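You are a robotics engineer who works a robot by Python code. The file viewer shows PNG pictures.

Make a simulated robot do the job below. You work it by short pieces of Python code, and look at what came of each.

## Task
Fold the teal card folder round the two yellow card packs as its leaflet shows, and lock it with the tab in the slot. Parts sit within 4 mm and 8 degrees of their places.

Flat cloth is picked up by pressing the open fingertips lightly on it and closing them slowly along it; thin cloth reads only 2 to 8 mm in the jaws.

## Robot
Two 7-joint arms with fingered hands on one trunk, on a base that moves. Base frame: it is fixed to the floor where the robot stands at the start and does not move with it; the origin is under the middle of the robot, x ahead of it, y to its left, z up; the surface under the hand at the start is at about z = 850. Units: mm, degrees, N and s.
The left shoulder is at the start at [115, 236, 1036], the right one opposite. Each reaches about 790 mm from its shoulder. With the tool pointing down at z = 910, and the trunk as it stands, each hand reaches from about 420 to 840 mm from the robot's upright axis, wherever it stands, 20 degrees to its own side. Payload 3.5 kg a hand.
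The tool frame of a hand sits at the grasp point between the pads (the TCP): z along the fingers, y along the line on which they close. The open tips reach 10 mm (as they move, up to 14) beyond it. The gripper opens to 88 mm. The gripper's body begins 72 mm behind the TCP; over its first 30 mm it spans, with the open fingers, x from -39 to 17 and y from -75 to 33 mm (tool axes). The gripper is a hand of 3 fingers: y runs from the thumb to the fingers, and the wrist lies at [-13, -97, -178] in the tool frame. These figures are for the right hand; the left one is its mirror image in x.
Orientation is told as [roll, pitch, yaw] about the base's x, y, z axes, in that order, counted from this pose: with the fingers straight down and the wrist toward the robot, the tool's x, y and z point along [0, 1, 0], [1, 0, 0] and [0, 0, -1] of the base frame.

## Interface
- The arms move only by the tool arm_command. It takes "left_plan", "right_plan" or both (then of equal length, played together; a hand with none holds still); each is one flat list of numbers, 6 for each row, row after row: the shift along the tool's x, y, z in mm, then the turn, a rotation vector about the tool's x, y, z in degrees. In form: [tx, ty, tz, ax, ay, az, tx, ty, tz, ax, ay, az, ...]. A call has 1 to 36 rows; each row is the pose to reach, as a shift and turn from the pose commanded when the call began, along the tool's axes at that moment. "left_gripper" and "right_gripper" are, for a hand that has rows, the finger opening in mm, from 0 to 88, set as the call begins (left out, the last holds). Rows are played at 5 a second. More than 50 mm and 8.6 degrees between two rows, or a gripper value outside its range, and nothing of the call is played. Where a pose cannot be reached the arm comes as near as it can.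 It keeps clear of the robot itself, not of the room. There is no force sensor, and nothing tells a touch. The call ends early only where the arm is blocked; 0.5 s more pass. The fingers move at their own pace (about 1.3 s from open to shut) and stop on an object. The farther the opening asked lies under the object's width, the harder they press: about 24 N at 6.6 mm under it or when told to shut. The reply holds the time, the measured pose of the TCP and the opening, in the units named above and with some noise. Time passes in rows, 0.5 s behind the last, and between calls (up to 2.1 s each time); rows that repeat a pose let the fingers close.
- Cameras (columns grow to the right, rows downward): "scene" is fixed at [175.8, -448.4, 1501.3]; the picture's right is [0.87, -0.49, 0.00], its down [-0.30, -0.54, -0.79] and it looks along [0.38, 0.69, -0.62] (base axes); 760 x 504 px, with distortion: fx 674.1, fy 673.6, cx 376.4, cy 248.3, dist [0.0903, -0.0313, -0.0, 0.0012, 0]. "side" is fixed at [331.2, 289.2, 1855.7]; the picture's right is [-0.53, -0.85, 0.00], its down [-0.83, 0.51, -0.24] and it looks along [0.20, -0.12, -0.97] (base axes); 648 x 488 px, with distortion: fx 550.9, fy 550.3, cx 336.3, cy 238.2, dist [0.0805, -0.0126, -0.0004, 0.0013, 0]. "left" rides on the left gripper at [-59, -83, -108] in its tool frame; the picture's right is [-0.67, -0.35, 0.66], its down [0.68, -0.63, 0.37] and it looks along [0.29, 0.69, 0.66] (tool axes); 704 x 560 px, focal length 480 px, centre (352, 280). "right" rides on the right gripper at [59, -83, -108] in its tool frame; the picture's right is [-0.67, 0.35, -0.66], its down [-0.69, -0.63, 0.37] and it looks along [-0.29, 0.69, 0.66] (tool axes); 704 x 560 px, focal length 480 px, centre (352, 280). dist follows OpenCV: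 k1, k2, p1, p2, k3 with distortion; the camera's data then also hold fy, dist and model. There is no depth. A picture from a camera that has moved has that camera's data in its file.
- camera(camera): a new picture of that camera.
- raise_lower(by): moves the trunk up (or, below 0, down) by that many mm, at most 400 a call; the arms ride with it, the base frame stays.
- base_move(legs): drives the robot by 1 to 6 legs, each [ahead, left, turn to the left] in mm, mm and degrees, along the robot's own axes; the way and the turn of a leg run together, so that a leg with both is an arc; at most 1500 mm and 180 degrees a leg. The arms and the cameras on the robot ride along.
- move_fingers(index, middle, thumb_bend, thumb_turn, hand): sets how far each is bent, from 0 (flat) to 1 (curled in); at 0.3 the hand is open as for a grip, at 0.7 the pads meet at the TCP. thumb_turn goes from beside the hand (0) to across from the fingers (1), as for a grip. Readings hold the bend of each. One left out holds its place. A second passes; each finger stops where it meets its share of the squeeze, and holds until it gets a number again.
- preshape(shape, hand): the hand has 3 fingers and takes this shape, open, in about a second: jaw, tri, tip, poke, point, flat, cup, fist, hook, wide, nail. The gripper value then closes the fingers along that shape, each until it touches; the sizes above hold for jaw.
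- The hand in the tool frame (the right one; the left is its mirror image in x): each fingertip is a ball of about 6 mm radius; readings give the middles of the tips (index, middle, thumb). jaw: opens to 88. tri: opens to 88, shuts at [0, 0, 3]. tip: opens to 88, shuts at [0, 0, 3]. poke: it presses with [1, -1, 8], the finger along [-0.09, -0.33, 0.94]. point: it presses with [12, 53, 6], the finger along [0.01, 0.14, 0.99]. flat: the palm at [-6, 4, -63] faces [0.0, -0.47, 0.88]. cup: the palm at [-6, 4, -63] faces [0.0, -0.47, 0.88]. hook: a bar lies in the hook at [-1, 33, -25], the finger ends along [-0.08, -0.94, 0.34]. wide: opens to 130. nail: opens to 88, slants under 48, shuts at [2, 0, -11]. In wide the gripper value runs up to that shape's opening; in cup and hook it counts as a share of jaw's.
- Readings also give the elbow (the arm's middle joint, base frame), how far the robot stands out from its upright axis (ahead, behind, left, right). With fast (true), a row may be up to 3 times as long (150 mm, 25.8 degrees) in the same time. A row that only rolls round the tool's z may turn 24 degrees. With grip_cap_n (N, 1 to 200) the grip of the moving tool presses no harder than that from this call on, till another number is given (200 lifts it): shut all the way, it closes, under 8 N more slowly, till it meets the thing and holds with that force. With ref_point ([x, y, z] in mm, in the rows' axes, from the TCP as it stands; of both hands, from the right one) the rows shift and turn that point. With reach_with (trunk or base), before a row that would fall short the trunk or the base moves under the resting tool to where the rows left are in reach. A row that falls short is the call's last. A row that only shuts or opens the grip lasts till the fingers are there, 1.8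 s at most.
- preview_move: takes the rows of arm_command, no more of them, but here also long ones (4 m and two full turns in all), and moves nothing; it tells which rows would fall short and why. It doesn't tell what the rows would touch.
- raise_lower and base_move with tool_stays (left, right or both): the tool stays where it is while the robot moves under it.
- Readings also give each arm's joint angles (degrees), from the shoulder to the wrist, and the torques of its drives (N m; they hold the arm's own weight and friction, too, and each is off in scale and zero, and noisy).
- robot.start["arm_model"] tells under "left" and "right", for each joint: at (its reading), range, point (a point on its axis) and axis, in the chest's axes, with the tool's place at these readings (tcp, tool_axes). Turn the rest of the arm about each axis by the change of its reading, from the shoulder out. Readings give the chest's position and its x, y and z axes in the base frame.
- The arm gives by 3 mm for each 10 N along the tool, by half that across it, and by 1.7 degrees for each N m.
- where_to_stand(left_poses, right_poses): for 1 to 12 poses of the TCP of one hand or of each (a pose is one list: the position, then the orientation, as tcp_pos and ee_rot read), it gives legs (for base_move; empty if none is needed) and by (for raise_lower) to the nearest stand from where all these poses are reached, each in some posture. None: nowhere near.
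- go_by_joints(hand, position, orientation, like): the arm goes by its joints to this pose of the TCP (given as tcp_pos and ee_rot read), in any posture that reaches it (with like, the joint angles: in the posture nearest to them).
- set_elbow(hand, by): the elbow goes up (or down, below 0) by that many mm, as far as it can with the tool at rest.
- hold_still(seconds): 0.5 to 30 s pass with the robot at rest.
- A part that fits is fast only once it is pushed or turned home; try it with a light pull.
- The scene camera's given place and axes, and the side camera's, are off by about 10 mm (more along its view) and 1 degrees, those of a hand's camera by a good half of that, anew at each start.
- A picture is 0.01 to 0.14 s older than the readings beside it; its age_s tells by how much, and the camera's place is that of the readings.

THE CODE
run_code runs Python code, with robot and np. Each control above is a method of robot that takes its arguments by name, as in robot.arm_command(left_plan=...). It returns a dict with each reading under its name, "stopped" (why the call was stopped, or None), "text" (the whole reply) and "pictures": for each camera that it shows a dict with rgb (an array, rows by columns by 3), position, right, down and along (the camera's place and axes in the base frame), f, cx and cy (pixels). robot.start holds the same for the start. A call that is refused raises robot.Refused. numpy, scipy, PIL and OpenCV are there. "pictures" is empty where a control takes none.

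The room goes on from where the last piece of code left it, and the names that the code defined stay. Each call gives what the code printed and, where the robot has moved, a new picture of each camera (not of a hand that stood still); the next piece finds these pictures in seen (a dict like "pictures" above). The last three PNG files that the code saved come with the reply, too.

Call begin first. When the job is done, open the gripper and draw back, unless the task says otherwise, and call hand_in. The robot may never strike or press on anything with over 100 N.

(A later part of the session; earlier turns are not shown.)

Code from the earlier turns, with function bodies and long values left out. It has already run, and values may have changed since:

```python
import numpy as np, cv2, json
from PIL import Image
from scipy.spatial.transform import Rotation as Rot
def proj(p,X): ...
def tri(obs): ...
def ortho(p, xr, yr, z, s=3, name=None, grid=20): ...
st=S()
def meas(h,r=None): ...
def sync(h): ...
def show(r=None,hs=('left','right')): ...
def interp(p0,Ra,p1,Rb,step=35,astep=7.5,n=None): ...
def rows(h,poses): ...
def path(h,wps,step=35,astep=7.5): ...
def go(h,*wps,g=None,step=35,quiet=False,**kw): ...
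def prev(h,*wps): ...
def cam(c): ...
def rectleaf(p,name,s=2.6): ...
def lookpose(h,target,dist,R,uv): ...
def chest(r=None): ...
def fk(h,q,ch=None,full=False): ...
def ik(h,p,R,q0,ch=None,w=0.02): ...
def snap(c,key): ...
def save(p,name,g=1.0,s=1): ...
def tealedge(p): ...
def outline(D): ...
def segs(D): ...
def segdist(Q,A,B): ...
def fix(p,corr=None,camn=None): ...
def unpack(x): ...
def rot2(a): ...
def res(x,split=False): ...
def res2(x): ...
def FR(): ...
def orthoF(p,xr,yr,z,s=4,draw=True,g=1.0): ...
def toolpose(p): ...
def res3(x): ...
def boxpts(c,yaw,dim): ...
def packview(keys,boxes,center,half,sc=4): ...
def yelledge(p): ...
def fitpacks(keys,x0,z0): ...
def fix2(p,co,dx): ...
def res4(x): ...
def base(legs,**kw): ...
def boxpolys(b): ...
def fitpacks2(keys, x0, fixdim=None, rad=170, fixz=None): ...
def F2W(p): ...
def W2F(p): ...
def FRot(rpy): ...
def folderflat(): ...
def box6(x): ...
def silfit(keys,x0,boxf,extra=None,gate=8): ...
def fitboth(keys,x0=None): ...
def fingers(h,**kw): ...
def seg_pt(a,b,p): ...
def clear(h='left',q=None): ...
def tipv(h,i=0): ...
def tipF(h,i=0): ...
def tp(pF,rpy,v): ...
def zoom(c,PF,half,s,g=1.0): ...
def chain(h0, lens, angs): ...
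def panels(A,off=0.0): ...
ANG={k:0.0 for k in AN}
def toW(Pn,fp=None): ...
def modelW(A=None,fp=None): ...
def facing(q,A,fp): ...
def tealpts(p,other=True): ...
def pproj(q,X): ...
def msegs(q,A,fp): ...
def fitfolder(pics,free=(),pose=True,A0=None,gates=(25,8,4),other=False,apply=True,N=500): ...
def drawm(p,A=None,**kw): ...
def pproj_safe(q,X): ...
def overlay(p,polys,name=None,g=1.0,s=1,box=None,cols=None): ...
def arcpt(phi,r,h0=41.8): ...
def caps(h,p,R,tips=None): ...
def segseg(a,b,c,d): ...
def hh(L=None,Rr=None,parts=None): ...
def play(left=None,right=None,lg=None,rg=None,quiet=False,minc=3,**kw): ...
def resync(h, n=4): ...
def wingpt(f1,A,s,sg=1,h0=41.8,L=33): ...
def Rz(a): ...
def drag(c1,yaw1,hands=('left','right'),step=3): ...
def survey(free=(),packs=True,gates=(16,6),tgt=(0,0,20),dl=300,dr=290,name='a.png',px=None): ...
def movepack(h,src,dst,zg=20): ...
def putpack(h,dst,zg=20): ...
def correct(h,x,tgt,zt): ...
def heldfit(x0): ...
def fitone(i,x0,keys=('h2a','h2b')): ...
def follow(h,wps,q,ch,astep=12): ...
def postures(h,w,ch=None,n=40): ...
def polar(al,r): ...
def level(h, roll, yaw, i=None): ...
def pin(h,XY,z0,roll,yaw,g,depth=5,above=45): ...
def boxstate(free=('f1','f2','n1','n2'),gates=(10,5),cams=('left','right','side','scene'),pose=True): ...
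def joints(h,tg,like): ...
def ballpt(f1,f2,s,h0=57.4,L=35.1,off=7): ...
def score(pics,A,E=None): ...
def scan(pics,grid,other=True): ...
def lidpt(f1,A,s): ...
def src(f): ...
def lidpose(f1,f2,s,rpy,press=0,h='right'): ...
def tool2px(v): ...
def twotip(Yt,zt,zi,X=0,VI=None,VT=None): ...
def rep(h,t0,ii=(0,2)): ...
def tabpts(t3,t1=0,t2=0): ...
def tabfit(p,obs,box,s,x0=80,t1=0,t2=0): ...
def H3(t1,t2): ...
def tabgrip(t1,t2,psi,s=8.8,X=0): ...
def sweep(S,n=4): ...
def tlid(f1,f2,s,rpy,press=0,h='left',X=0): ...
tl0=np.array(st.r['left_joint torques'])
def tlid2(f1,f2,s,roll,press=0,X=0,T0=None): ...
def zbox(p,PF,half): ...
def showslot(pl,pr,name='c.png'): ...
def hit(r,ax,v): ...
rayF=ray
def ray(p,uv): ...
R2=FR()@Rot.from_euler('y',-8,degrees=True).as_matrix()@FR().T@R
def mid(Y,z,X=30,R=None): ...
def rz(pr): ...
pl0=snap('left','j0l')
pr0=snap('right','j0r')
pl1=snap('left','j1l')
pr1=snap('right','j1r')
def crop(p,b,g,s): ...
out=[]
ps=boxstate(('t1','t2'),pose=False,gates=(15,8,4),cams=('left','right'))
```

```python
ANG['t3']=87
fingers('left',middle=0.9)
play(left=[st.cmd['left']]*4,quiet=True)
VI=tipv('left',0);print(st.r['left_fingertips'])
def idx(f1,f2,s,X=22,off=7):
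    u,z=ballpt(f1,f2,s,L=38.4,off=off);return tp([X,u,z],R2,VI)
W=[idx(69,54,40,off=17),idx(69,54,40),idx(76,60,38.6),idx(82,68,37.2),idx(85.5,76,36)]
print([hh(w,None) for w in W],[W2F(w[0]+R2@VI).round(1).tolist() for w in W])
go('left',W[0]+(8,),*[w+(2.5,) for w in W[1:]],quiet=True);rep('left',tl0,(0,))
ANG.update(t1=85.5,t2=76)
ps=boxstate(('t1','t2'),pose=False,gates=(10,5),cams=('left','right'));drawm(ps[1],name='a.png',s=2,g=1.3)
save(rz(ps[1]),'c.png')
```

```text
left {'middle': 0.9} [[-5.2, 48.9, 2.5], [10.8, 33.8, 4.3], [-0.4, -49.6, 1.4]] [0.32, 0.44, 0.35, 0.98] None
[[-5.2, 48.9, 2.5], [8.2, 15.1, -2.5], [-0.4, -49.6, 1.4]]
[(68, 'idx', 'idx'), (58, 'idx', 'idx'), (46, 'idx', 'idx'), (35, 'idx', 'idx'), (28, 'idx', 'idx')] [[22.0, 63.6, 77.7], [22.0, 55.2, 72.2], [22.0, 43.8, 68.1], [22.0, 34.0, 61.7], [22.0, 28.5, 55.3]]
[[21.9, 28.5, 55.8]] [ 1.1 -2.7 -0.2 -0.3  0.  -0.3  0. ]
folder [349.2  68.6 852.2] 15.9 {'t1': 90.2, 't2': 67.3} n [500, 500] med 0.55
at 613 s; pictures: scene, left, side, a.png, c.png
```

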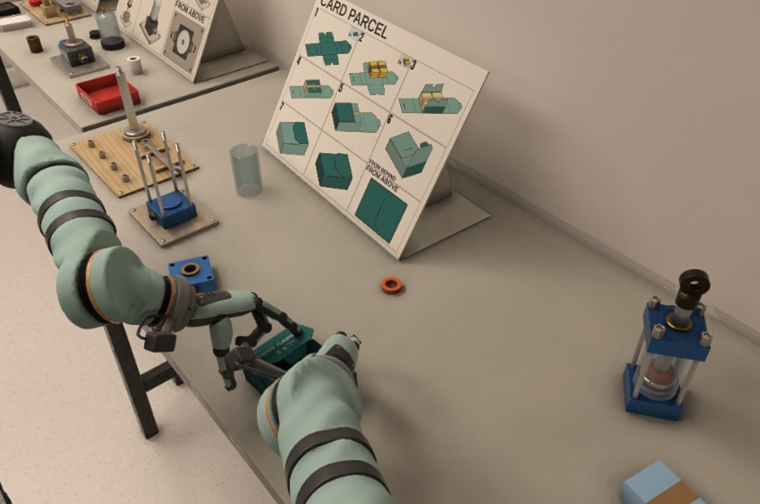

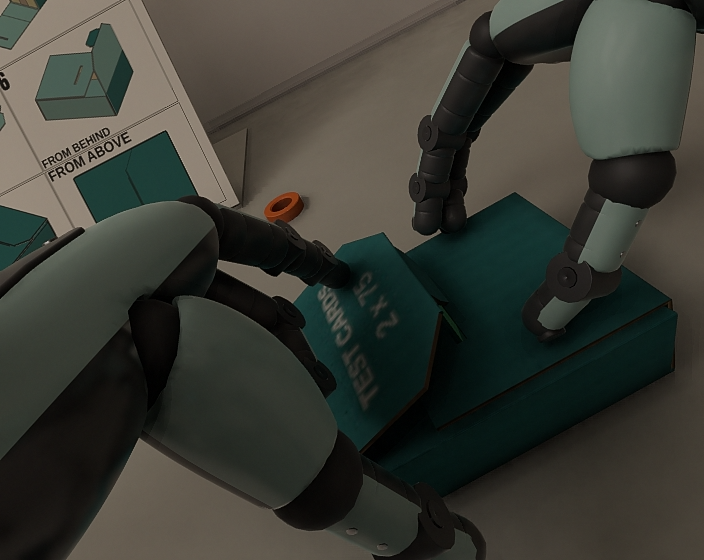

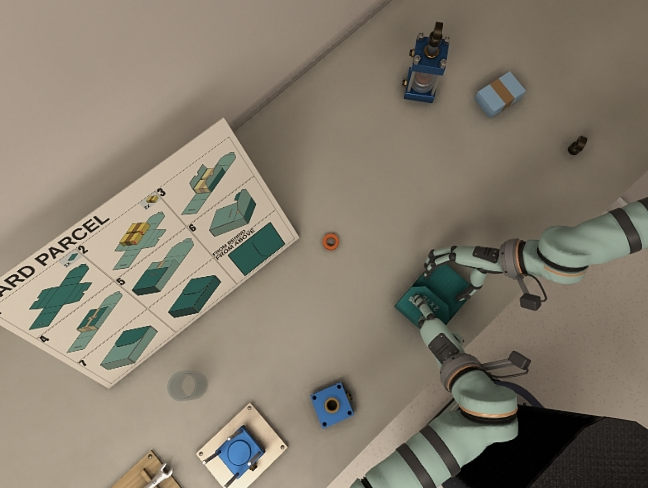

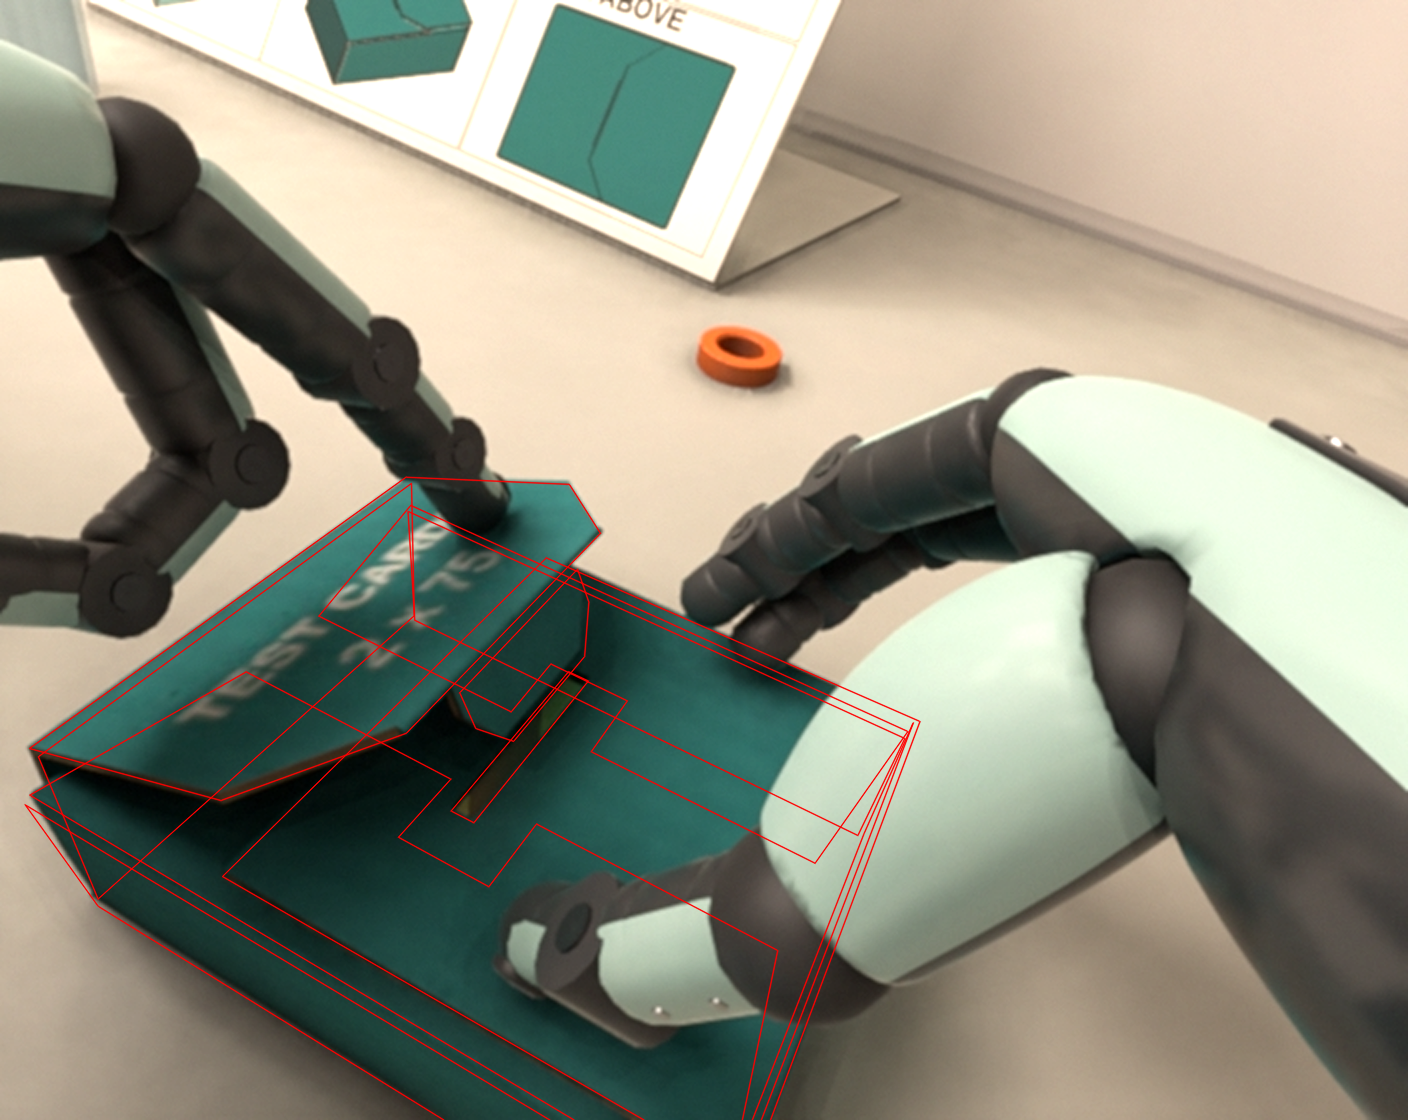

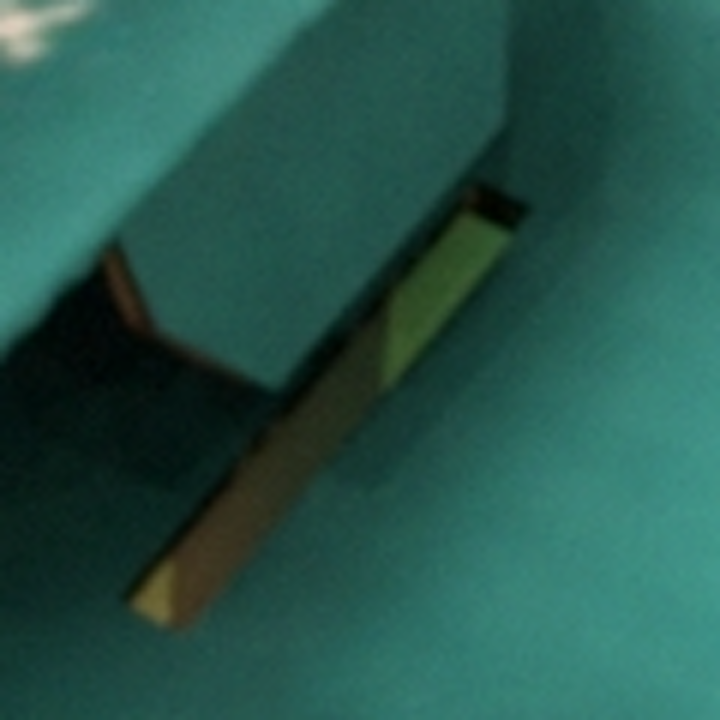

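```python
print(st.r['left_fingertips'])
ims=[];big=[]
for Y,z in ((31,52.5),(34,50.2)):
    go('left',tp([22,Y,z],R2,VI)+(1,),quiet=True);rep('left',tl0,(0,1))
    pr=snap('right','i0r');ims.append(rz(pr));big.append(crop(pr,(0,220,330,460),1.5,3))
save(np.hstack(ims),'c.png');save(np.vstack(big),'b.png')
```

```text
[[-5.3, 49.4, 2.2], [7.9, -11.3, -33.0], [-0.4, -49.6, 1.4]]
[[23.4, 29.8, 52.6], [-41.3, 54.9, 69.3]] [ 0.5 -1.9 -0.7 -0.4  0.  -0.2  0. ]
[[23.4, 33.7, 50.3], [-41.2, 58.8, 67.2]] [ 0.5 -1.9 -0.6 -0.5  0.1 -0.2  0. ]
at 615 s; pictures: scene, left, side, c.png, b.png
```

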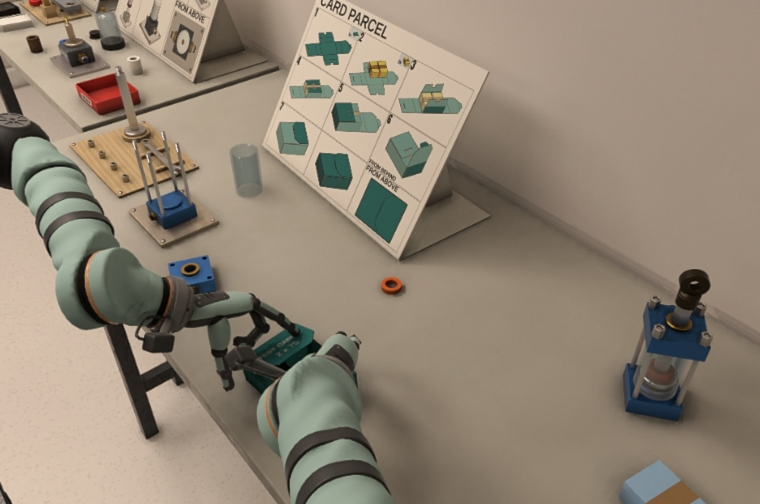

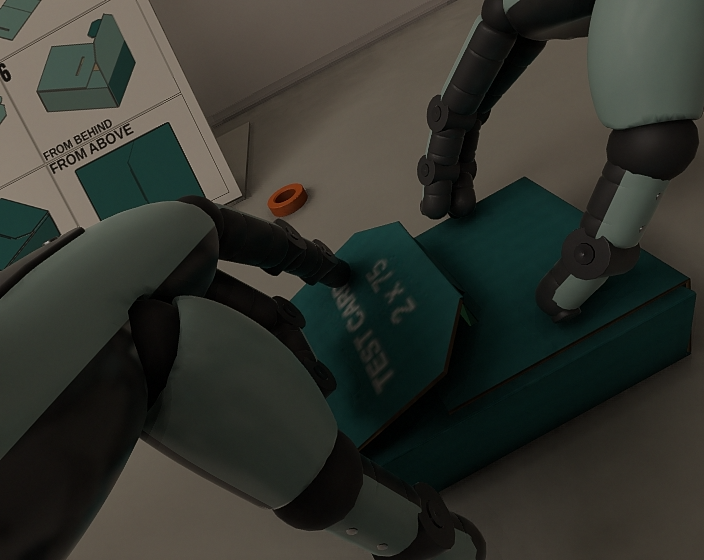

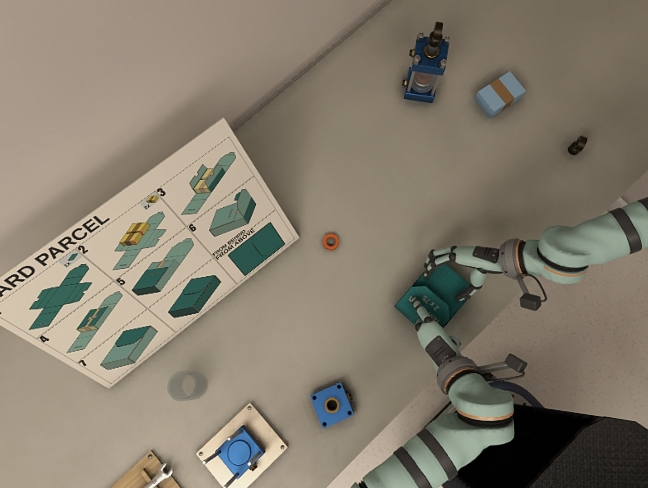

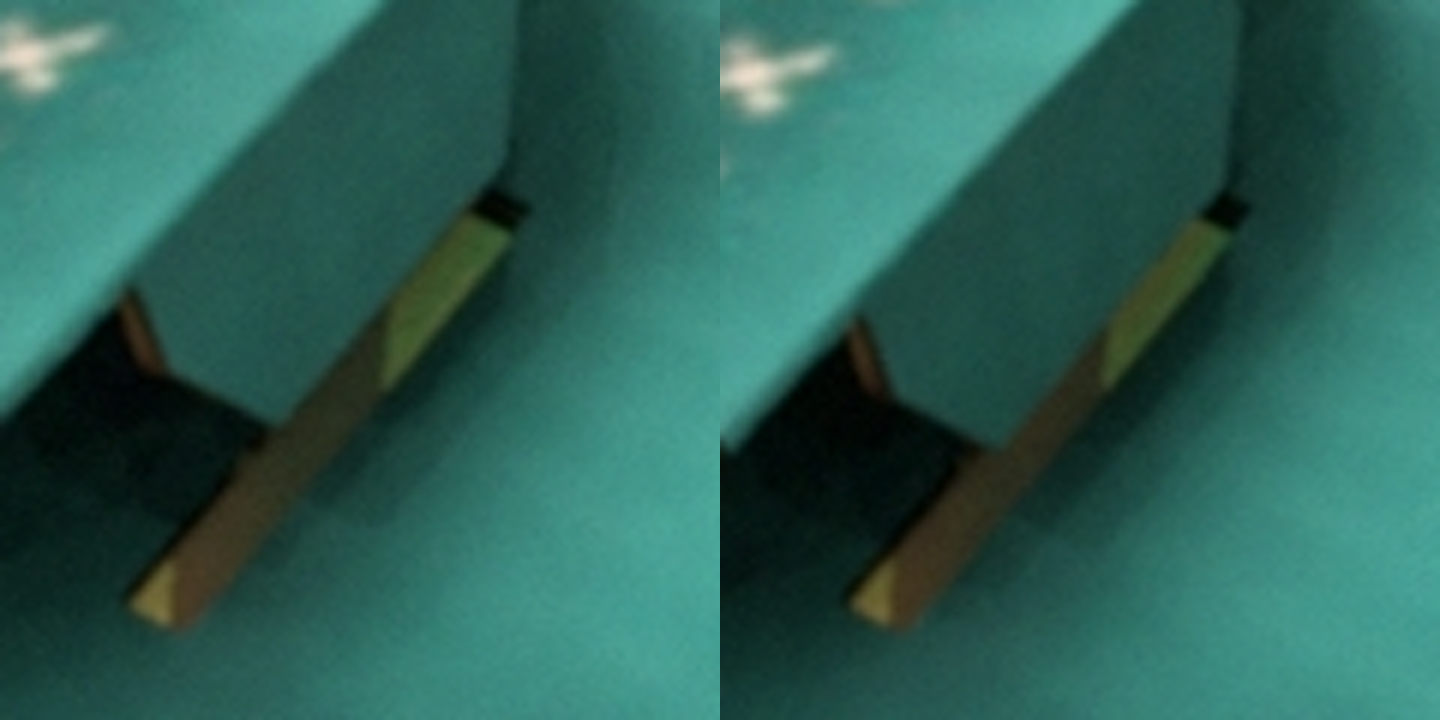

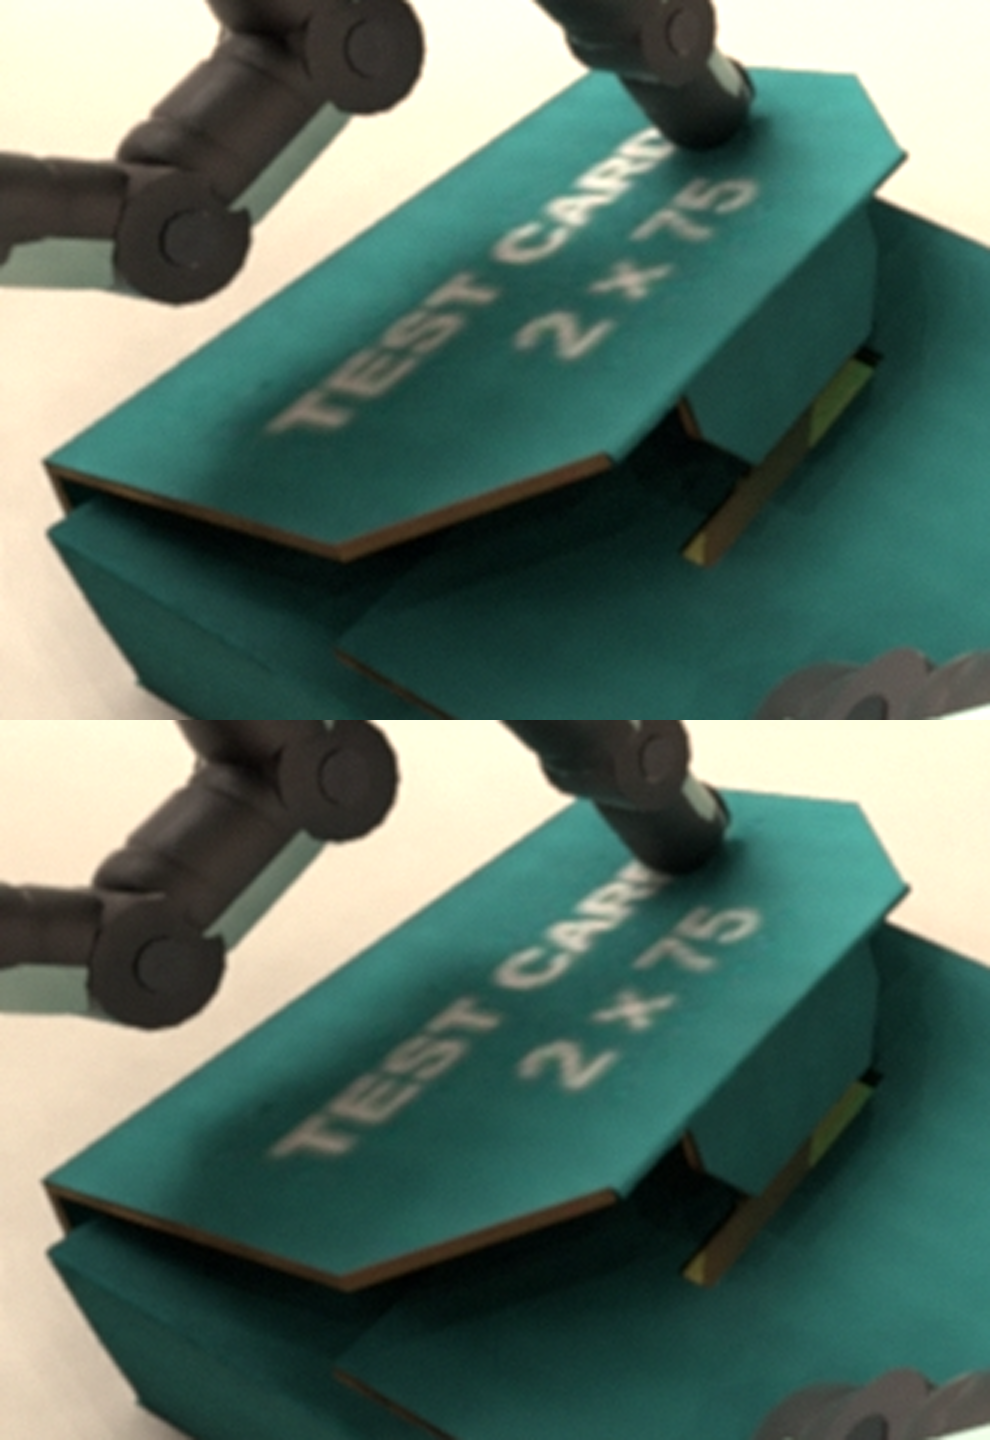

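```python
print(hit(rayF(pr,np.array([206,304]),6,(283,450)),0,-10.4).round(1))
ims=[];big=[]
for Y,z in ((36.5,48),(38.5,46.3)):
    go('left',tp([22,Y,z],R2,VI)+(1,),quiet=True);rep('left',tl0,(0,1))
    pr=snap('right','i0r');ims.append(rz(pr));big.append(crop(pr,(0,220,330,460),1.5,3))
save(np.hstack(ims),'c.png');save(np.vstack(big),'b.png')
```

```text
[-10.4  -1.5  42.9]
[[21.4, 36.4, 48.7], [-43.2, 61.6, 65.6]] [ 0.2 -2.  -0.9 -0.3  0.2 -0.2  0. ]
[[24.0, 37.7, 46.2], [-40.7, 63.0, 62.9]] [ 0.1 -1.6 -0.8 -0.5  0.1 -0.2 -0. ]
at 616 s; pictures: scene, left, side, c.png, b.png
```

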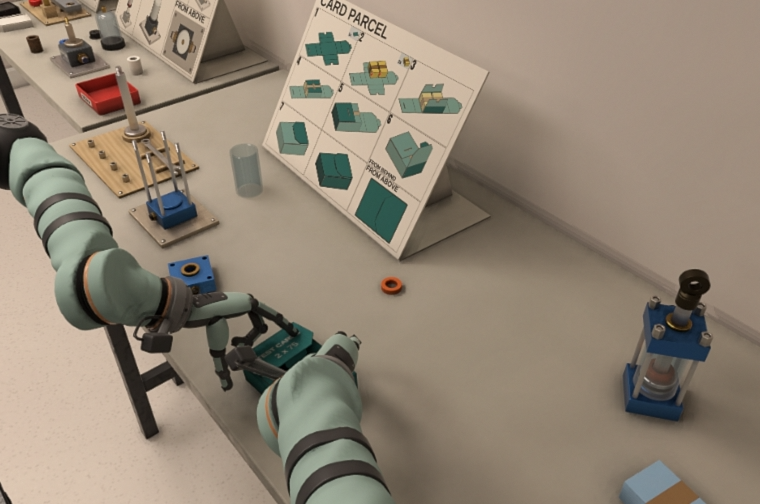

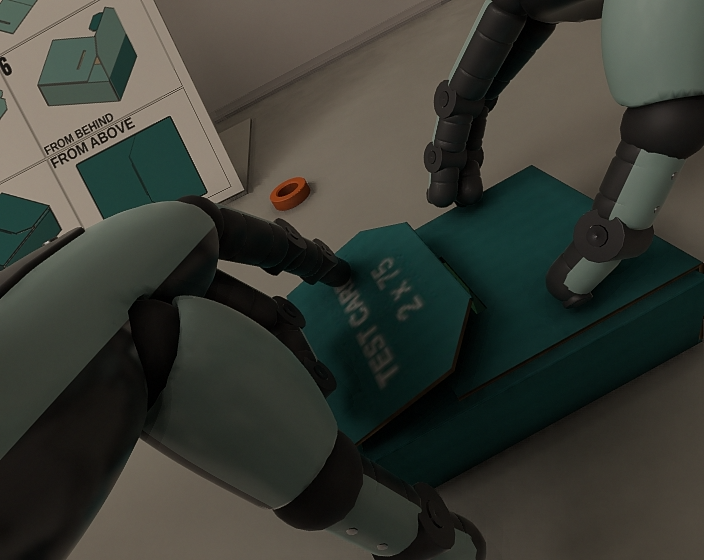

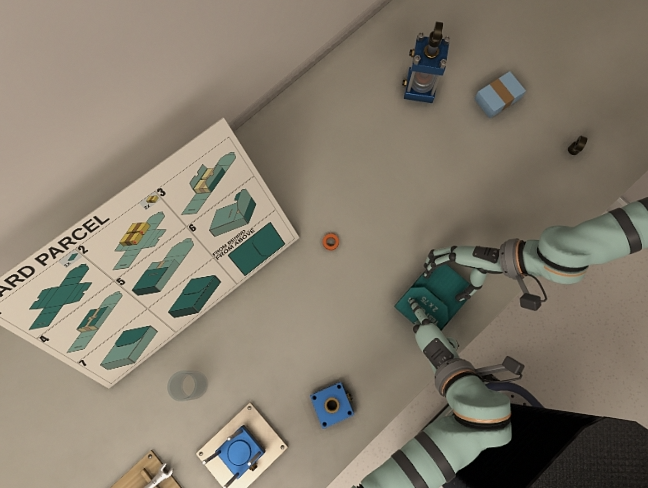

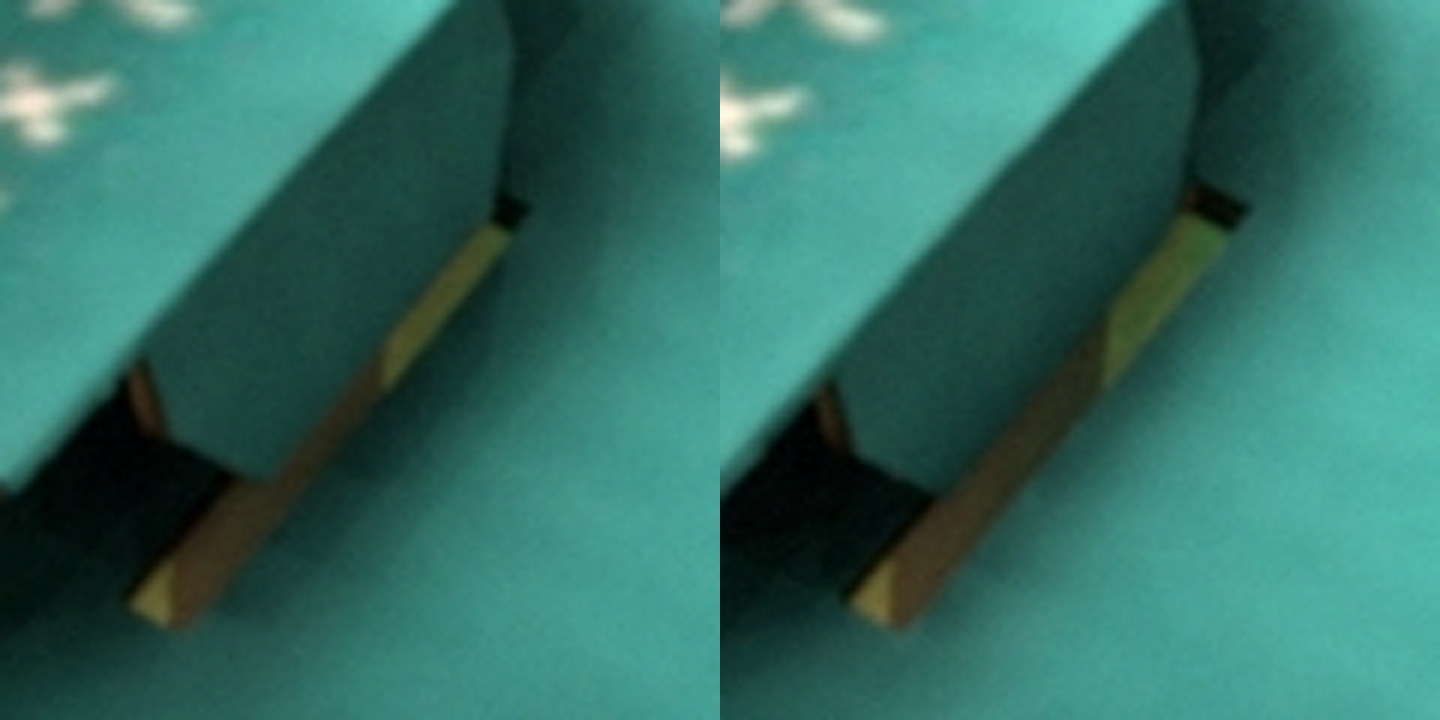

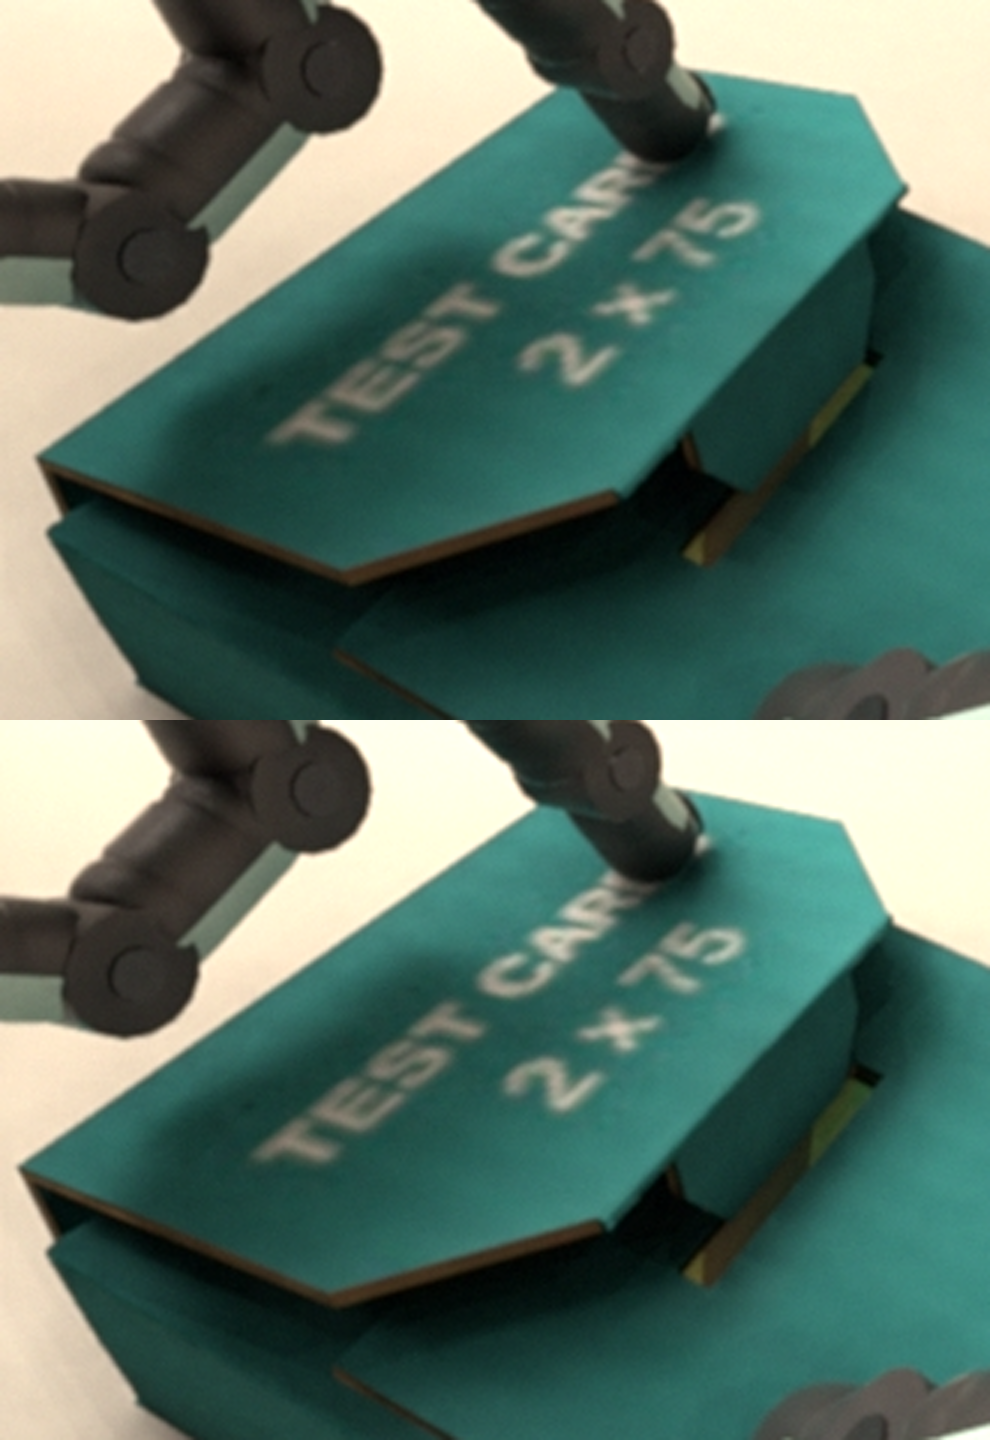

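```python
print(hit(rayF(pr,np.array([206,304]),6,(220,496)),0,-10.4).round(1))
ims=[];big=[]
for Y,z in ((36.5,46.5),(35,46.2)):
    go('left',tp([22,Y,z],R2,VI)+(1,),quiet=True);rep('left',tl0,(0,1))
    pr=snap('right','i0r');ims.append(rz(pr));big.append(crop(pr,(0,220,330,460),1.5,3))
save(np.hstack(ims),'c.png');save(np.vstack(big),'b.png')
```

```text
[-10.4   2.   36.6]
[[23.0, 36.4, 45.8], [-41.7, 61.5, 62.8]] [ 1.  -1.8 -0.4 -0.7 -0.  -0.2 -0. ]
[[22.0, 34.7, 45.9], [-42.7, 59.8, 62.9]] [ 0.4 -2.6 -0.6 -0.2  0.  -0.3  0. ]
at 618 s; pictures: scene, left, side, c.png, b.png
```

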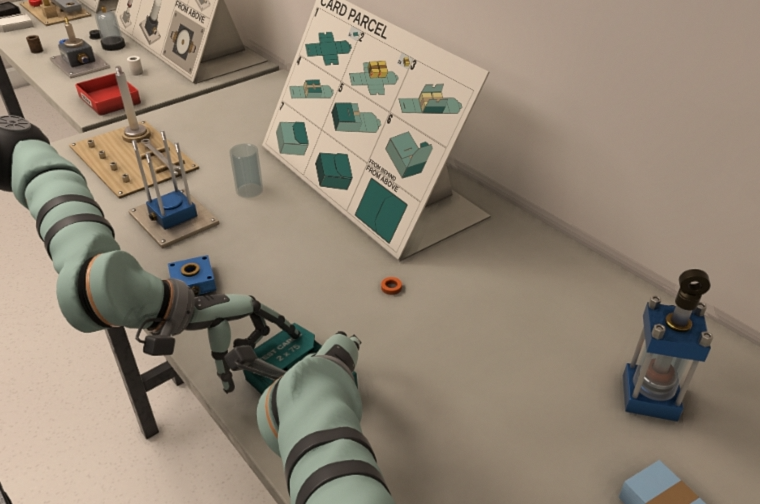

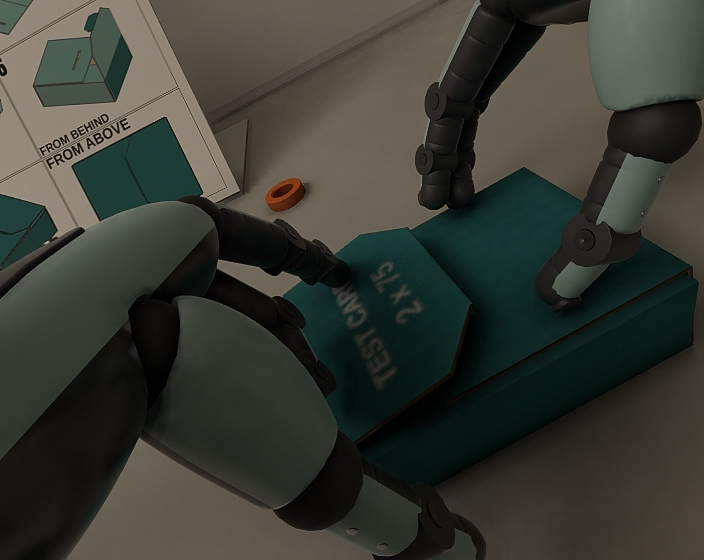

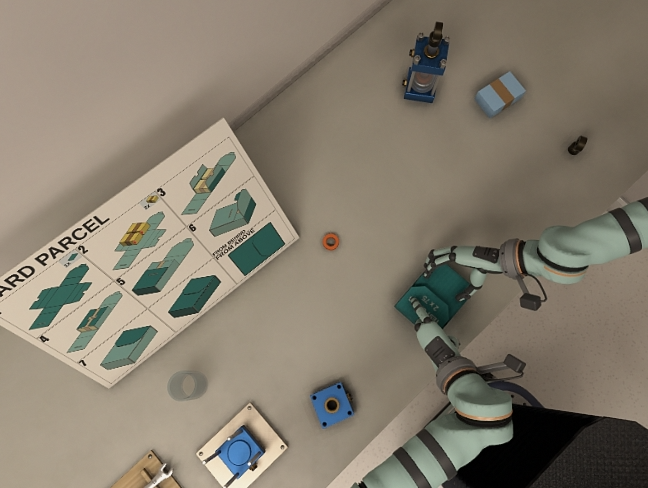

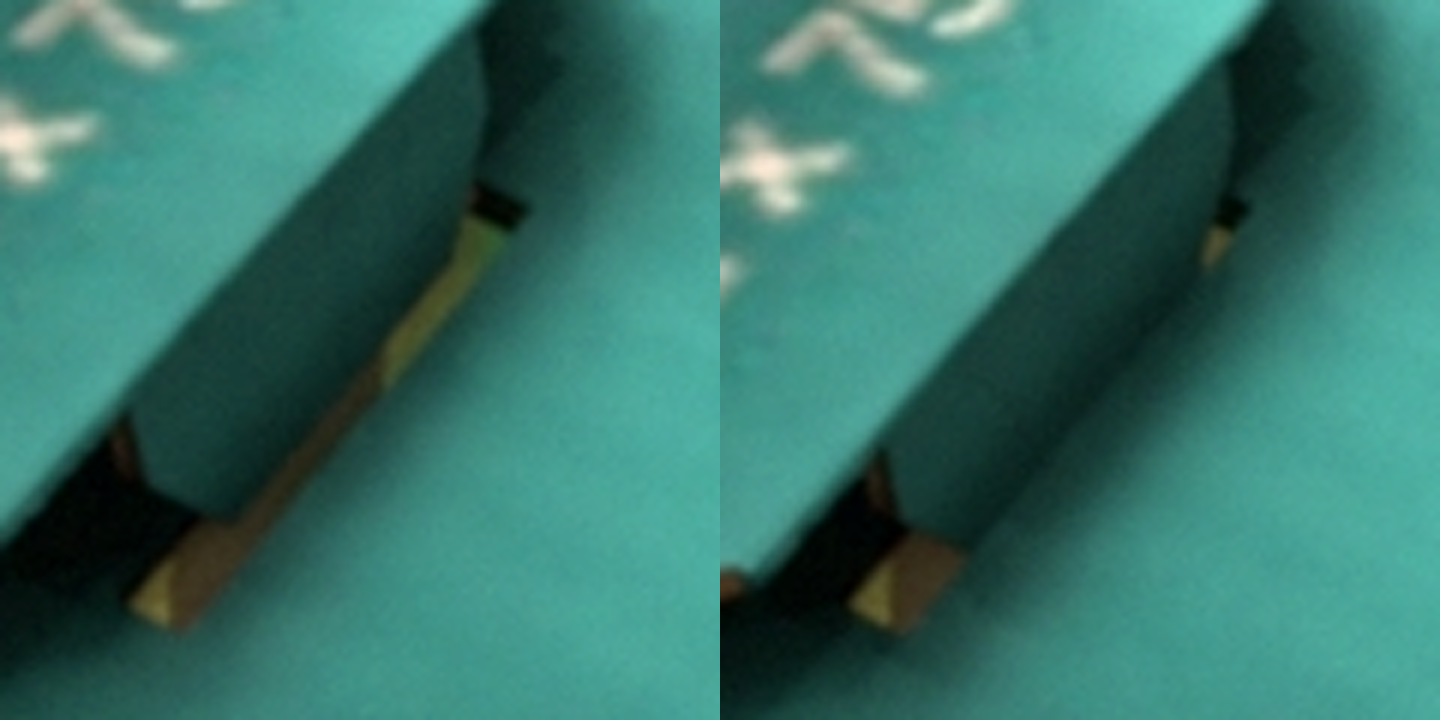

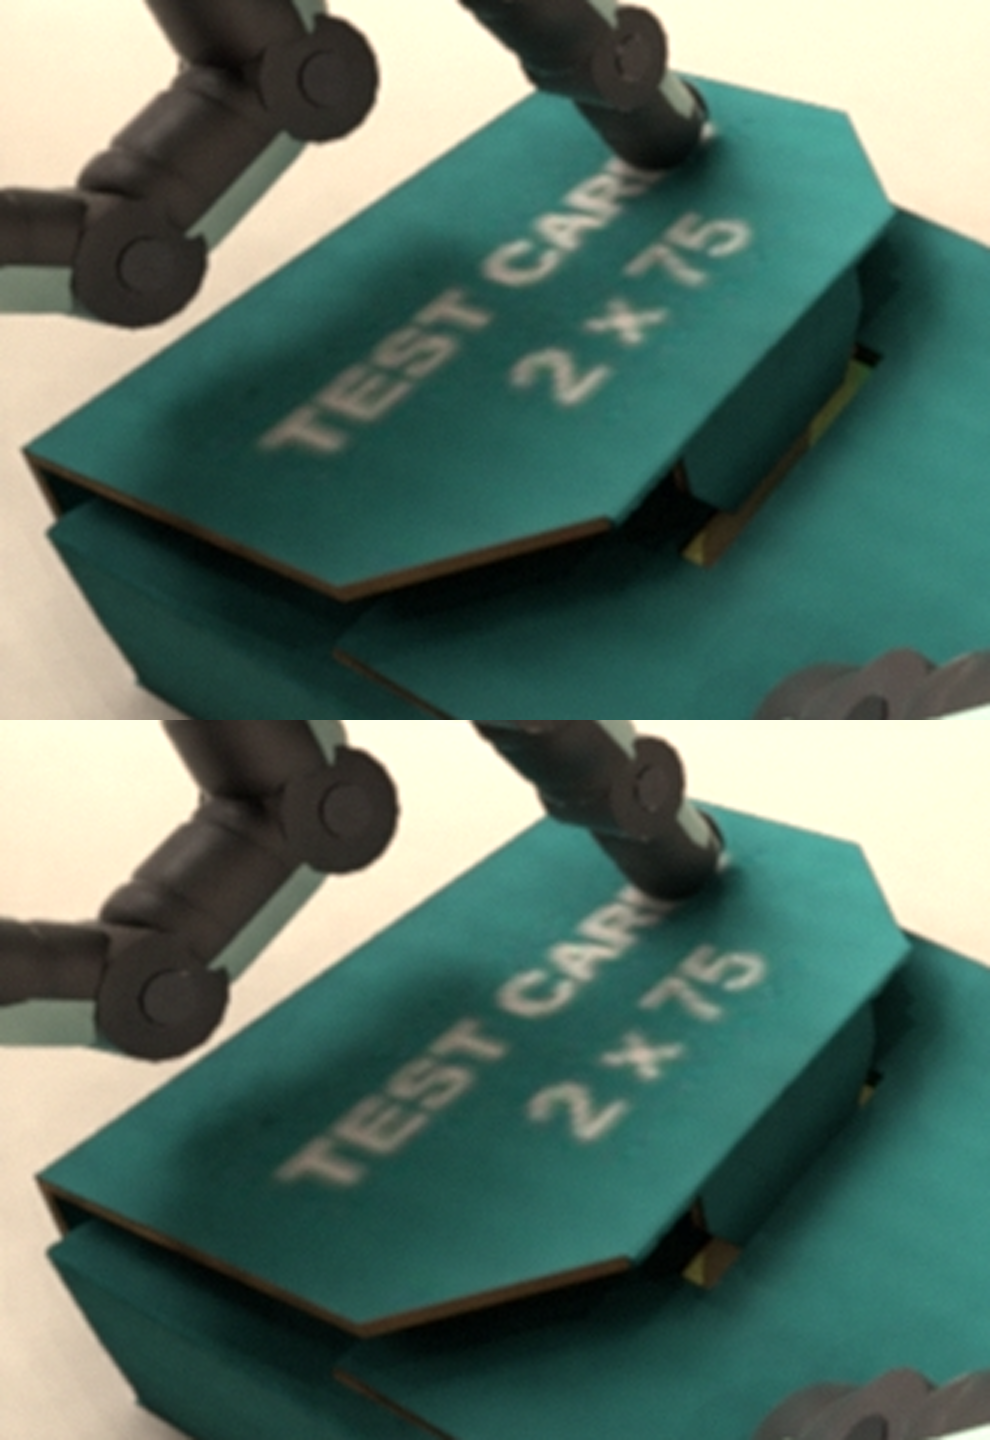

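```python
ims=[];big=[]
for Y,z in ((35.2,44),(34.7,41.8)):
    go('left',tp([22,Y,z],R2,VI)+(1,),quiet=True);rep('left',tl0,(0,1))
    pr=snap('right','i0r');ims.append(rz(pr));big.append(crop(pr,(0,220,330,460),1.5,3))
save(np.hstack(ims),'c.png');save(np.vstack(big),'b.png')
```

```text
[[22.8, 36.4, 44.8], [-41.9, 61.5, 61.6]] [ 0.1 -2.8 -0.8 -0.3  0.1 -0.3  0. ]
[[22.3, 34.9, 42.0], [-42.3, 60.0, 58.9]] [ 0.  -2.  -0.8 -0.1  0.1 -0.3  0. ]
at 620 s; pictures: scene, left, side, c.png, b.png
```

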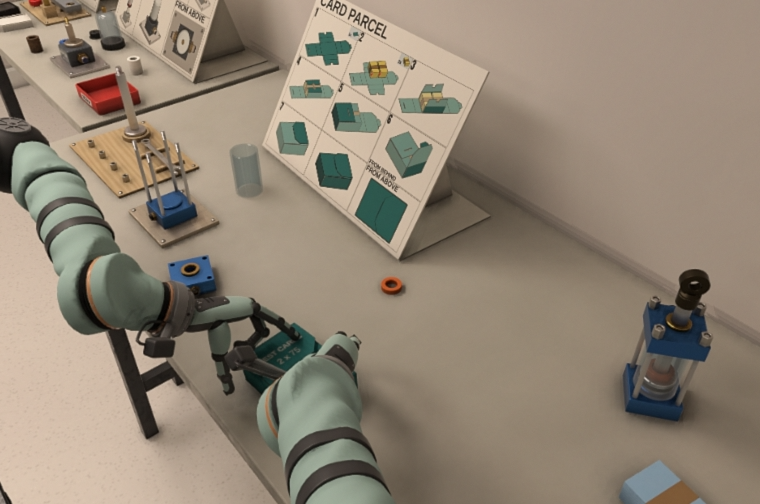

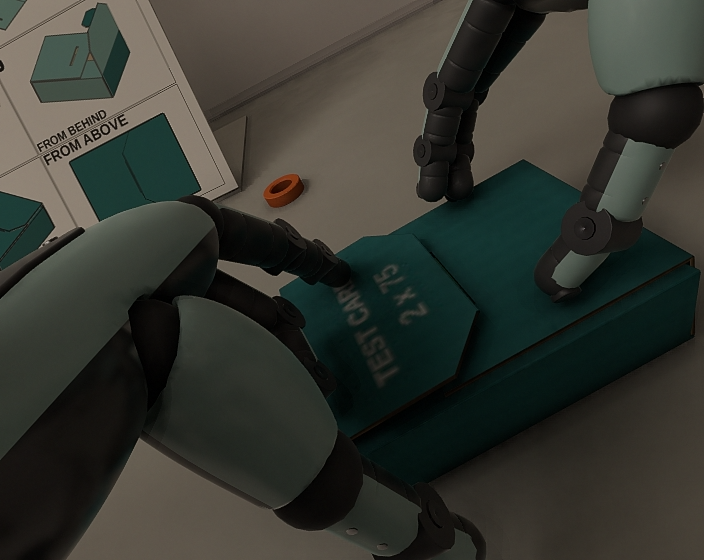

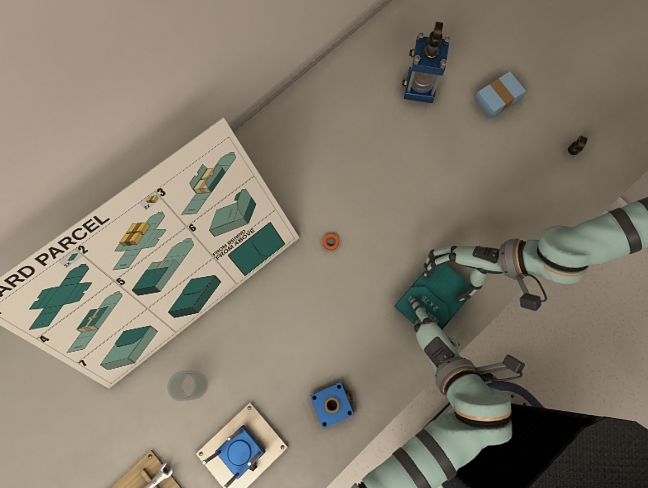

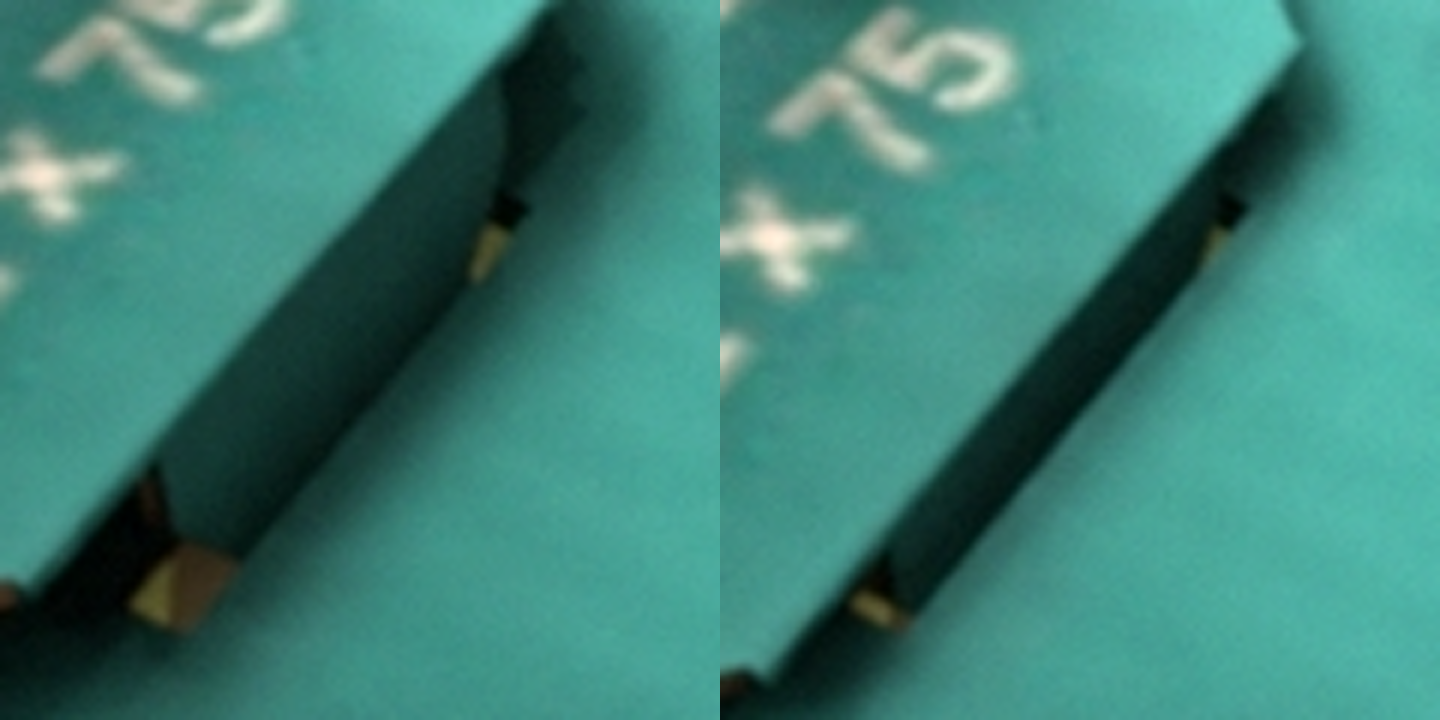

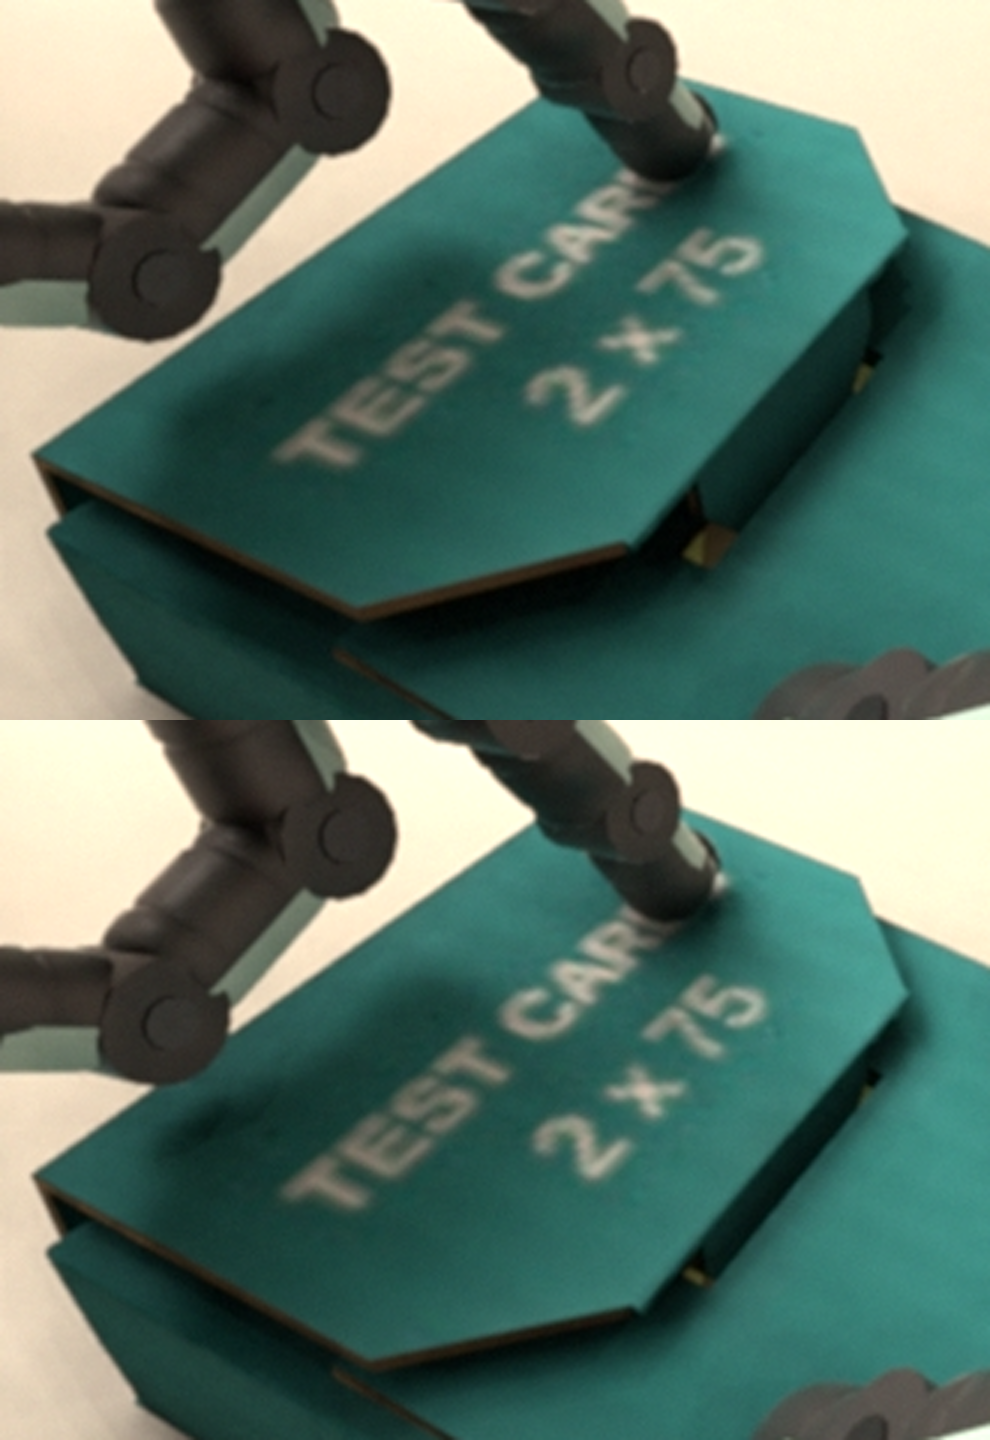

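```python
R3=FR()@Rot.from_euler('y',6,degrees=True).as_matrix()@FR().T@R2
ims=[];big=[]
for Y,z in ((34,39.5),(33,37)):
    w=tp([22,Y,z],R3,VI);print(hh(w,None))
    go('left',w+(1.5,),quiet=True);rep('left',tl0,(0,1))
    pr=snap('right','i0r');ims.append(rz(pr));big.append(crop(pr,(0,220,330,460),1.5,3))
save(np.hstack(ims),'c.png');save(np.vstack(big),'b.png')
```

```text
(32, 'idx', 'idx')
[[23.3, 33.7, 42.2], [-39.7, 58.8, 64.6]] [ 0.8 -2.7 -0.8 -0.8  0.3 -0.1 -0. ]
(31, 'idx', 'idx')
[[24.3, 34.3, 40.9], [-39.9, 59.4, 62.5]] [-1.6 -2.5 -2.2 -1.4  0.6 -0.2  0. ]
at 621 s; pictures: scene, left, side, c.png, b.png
```

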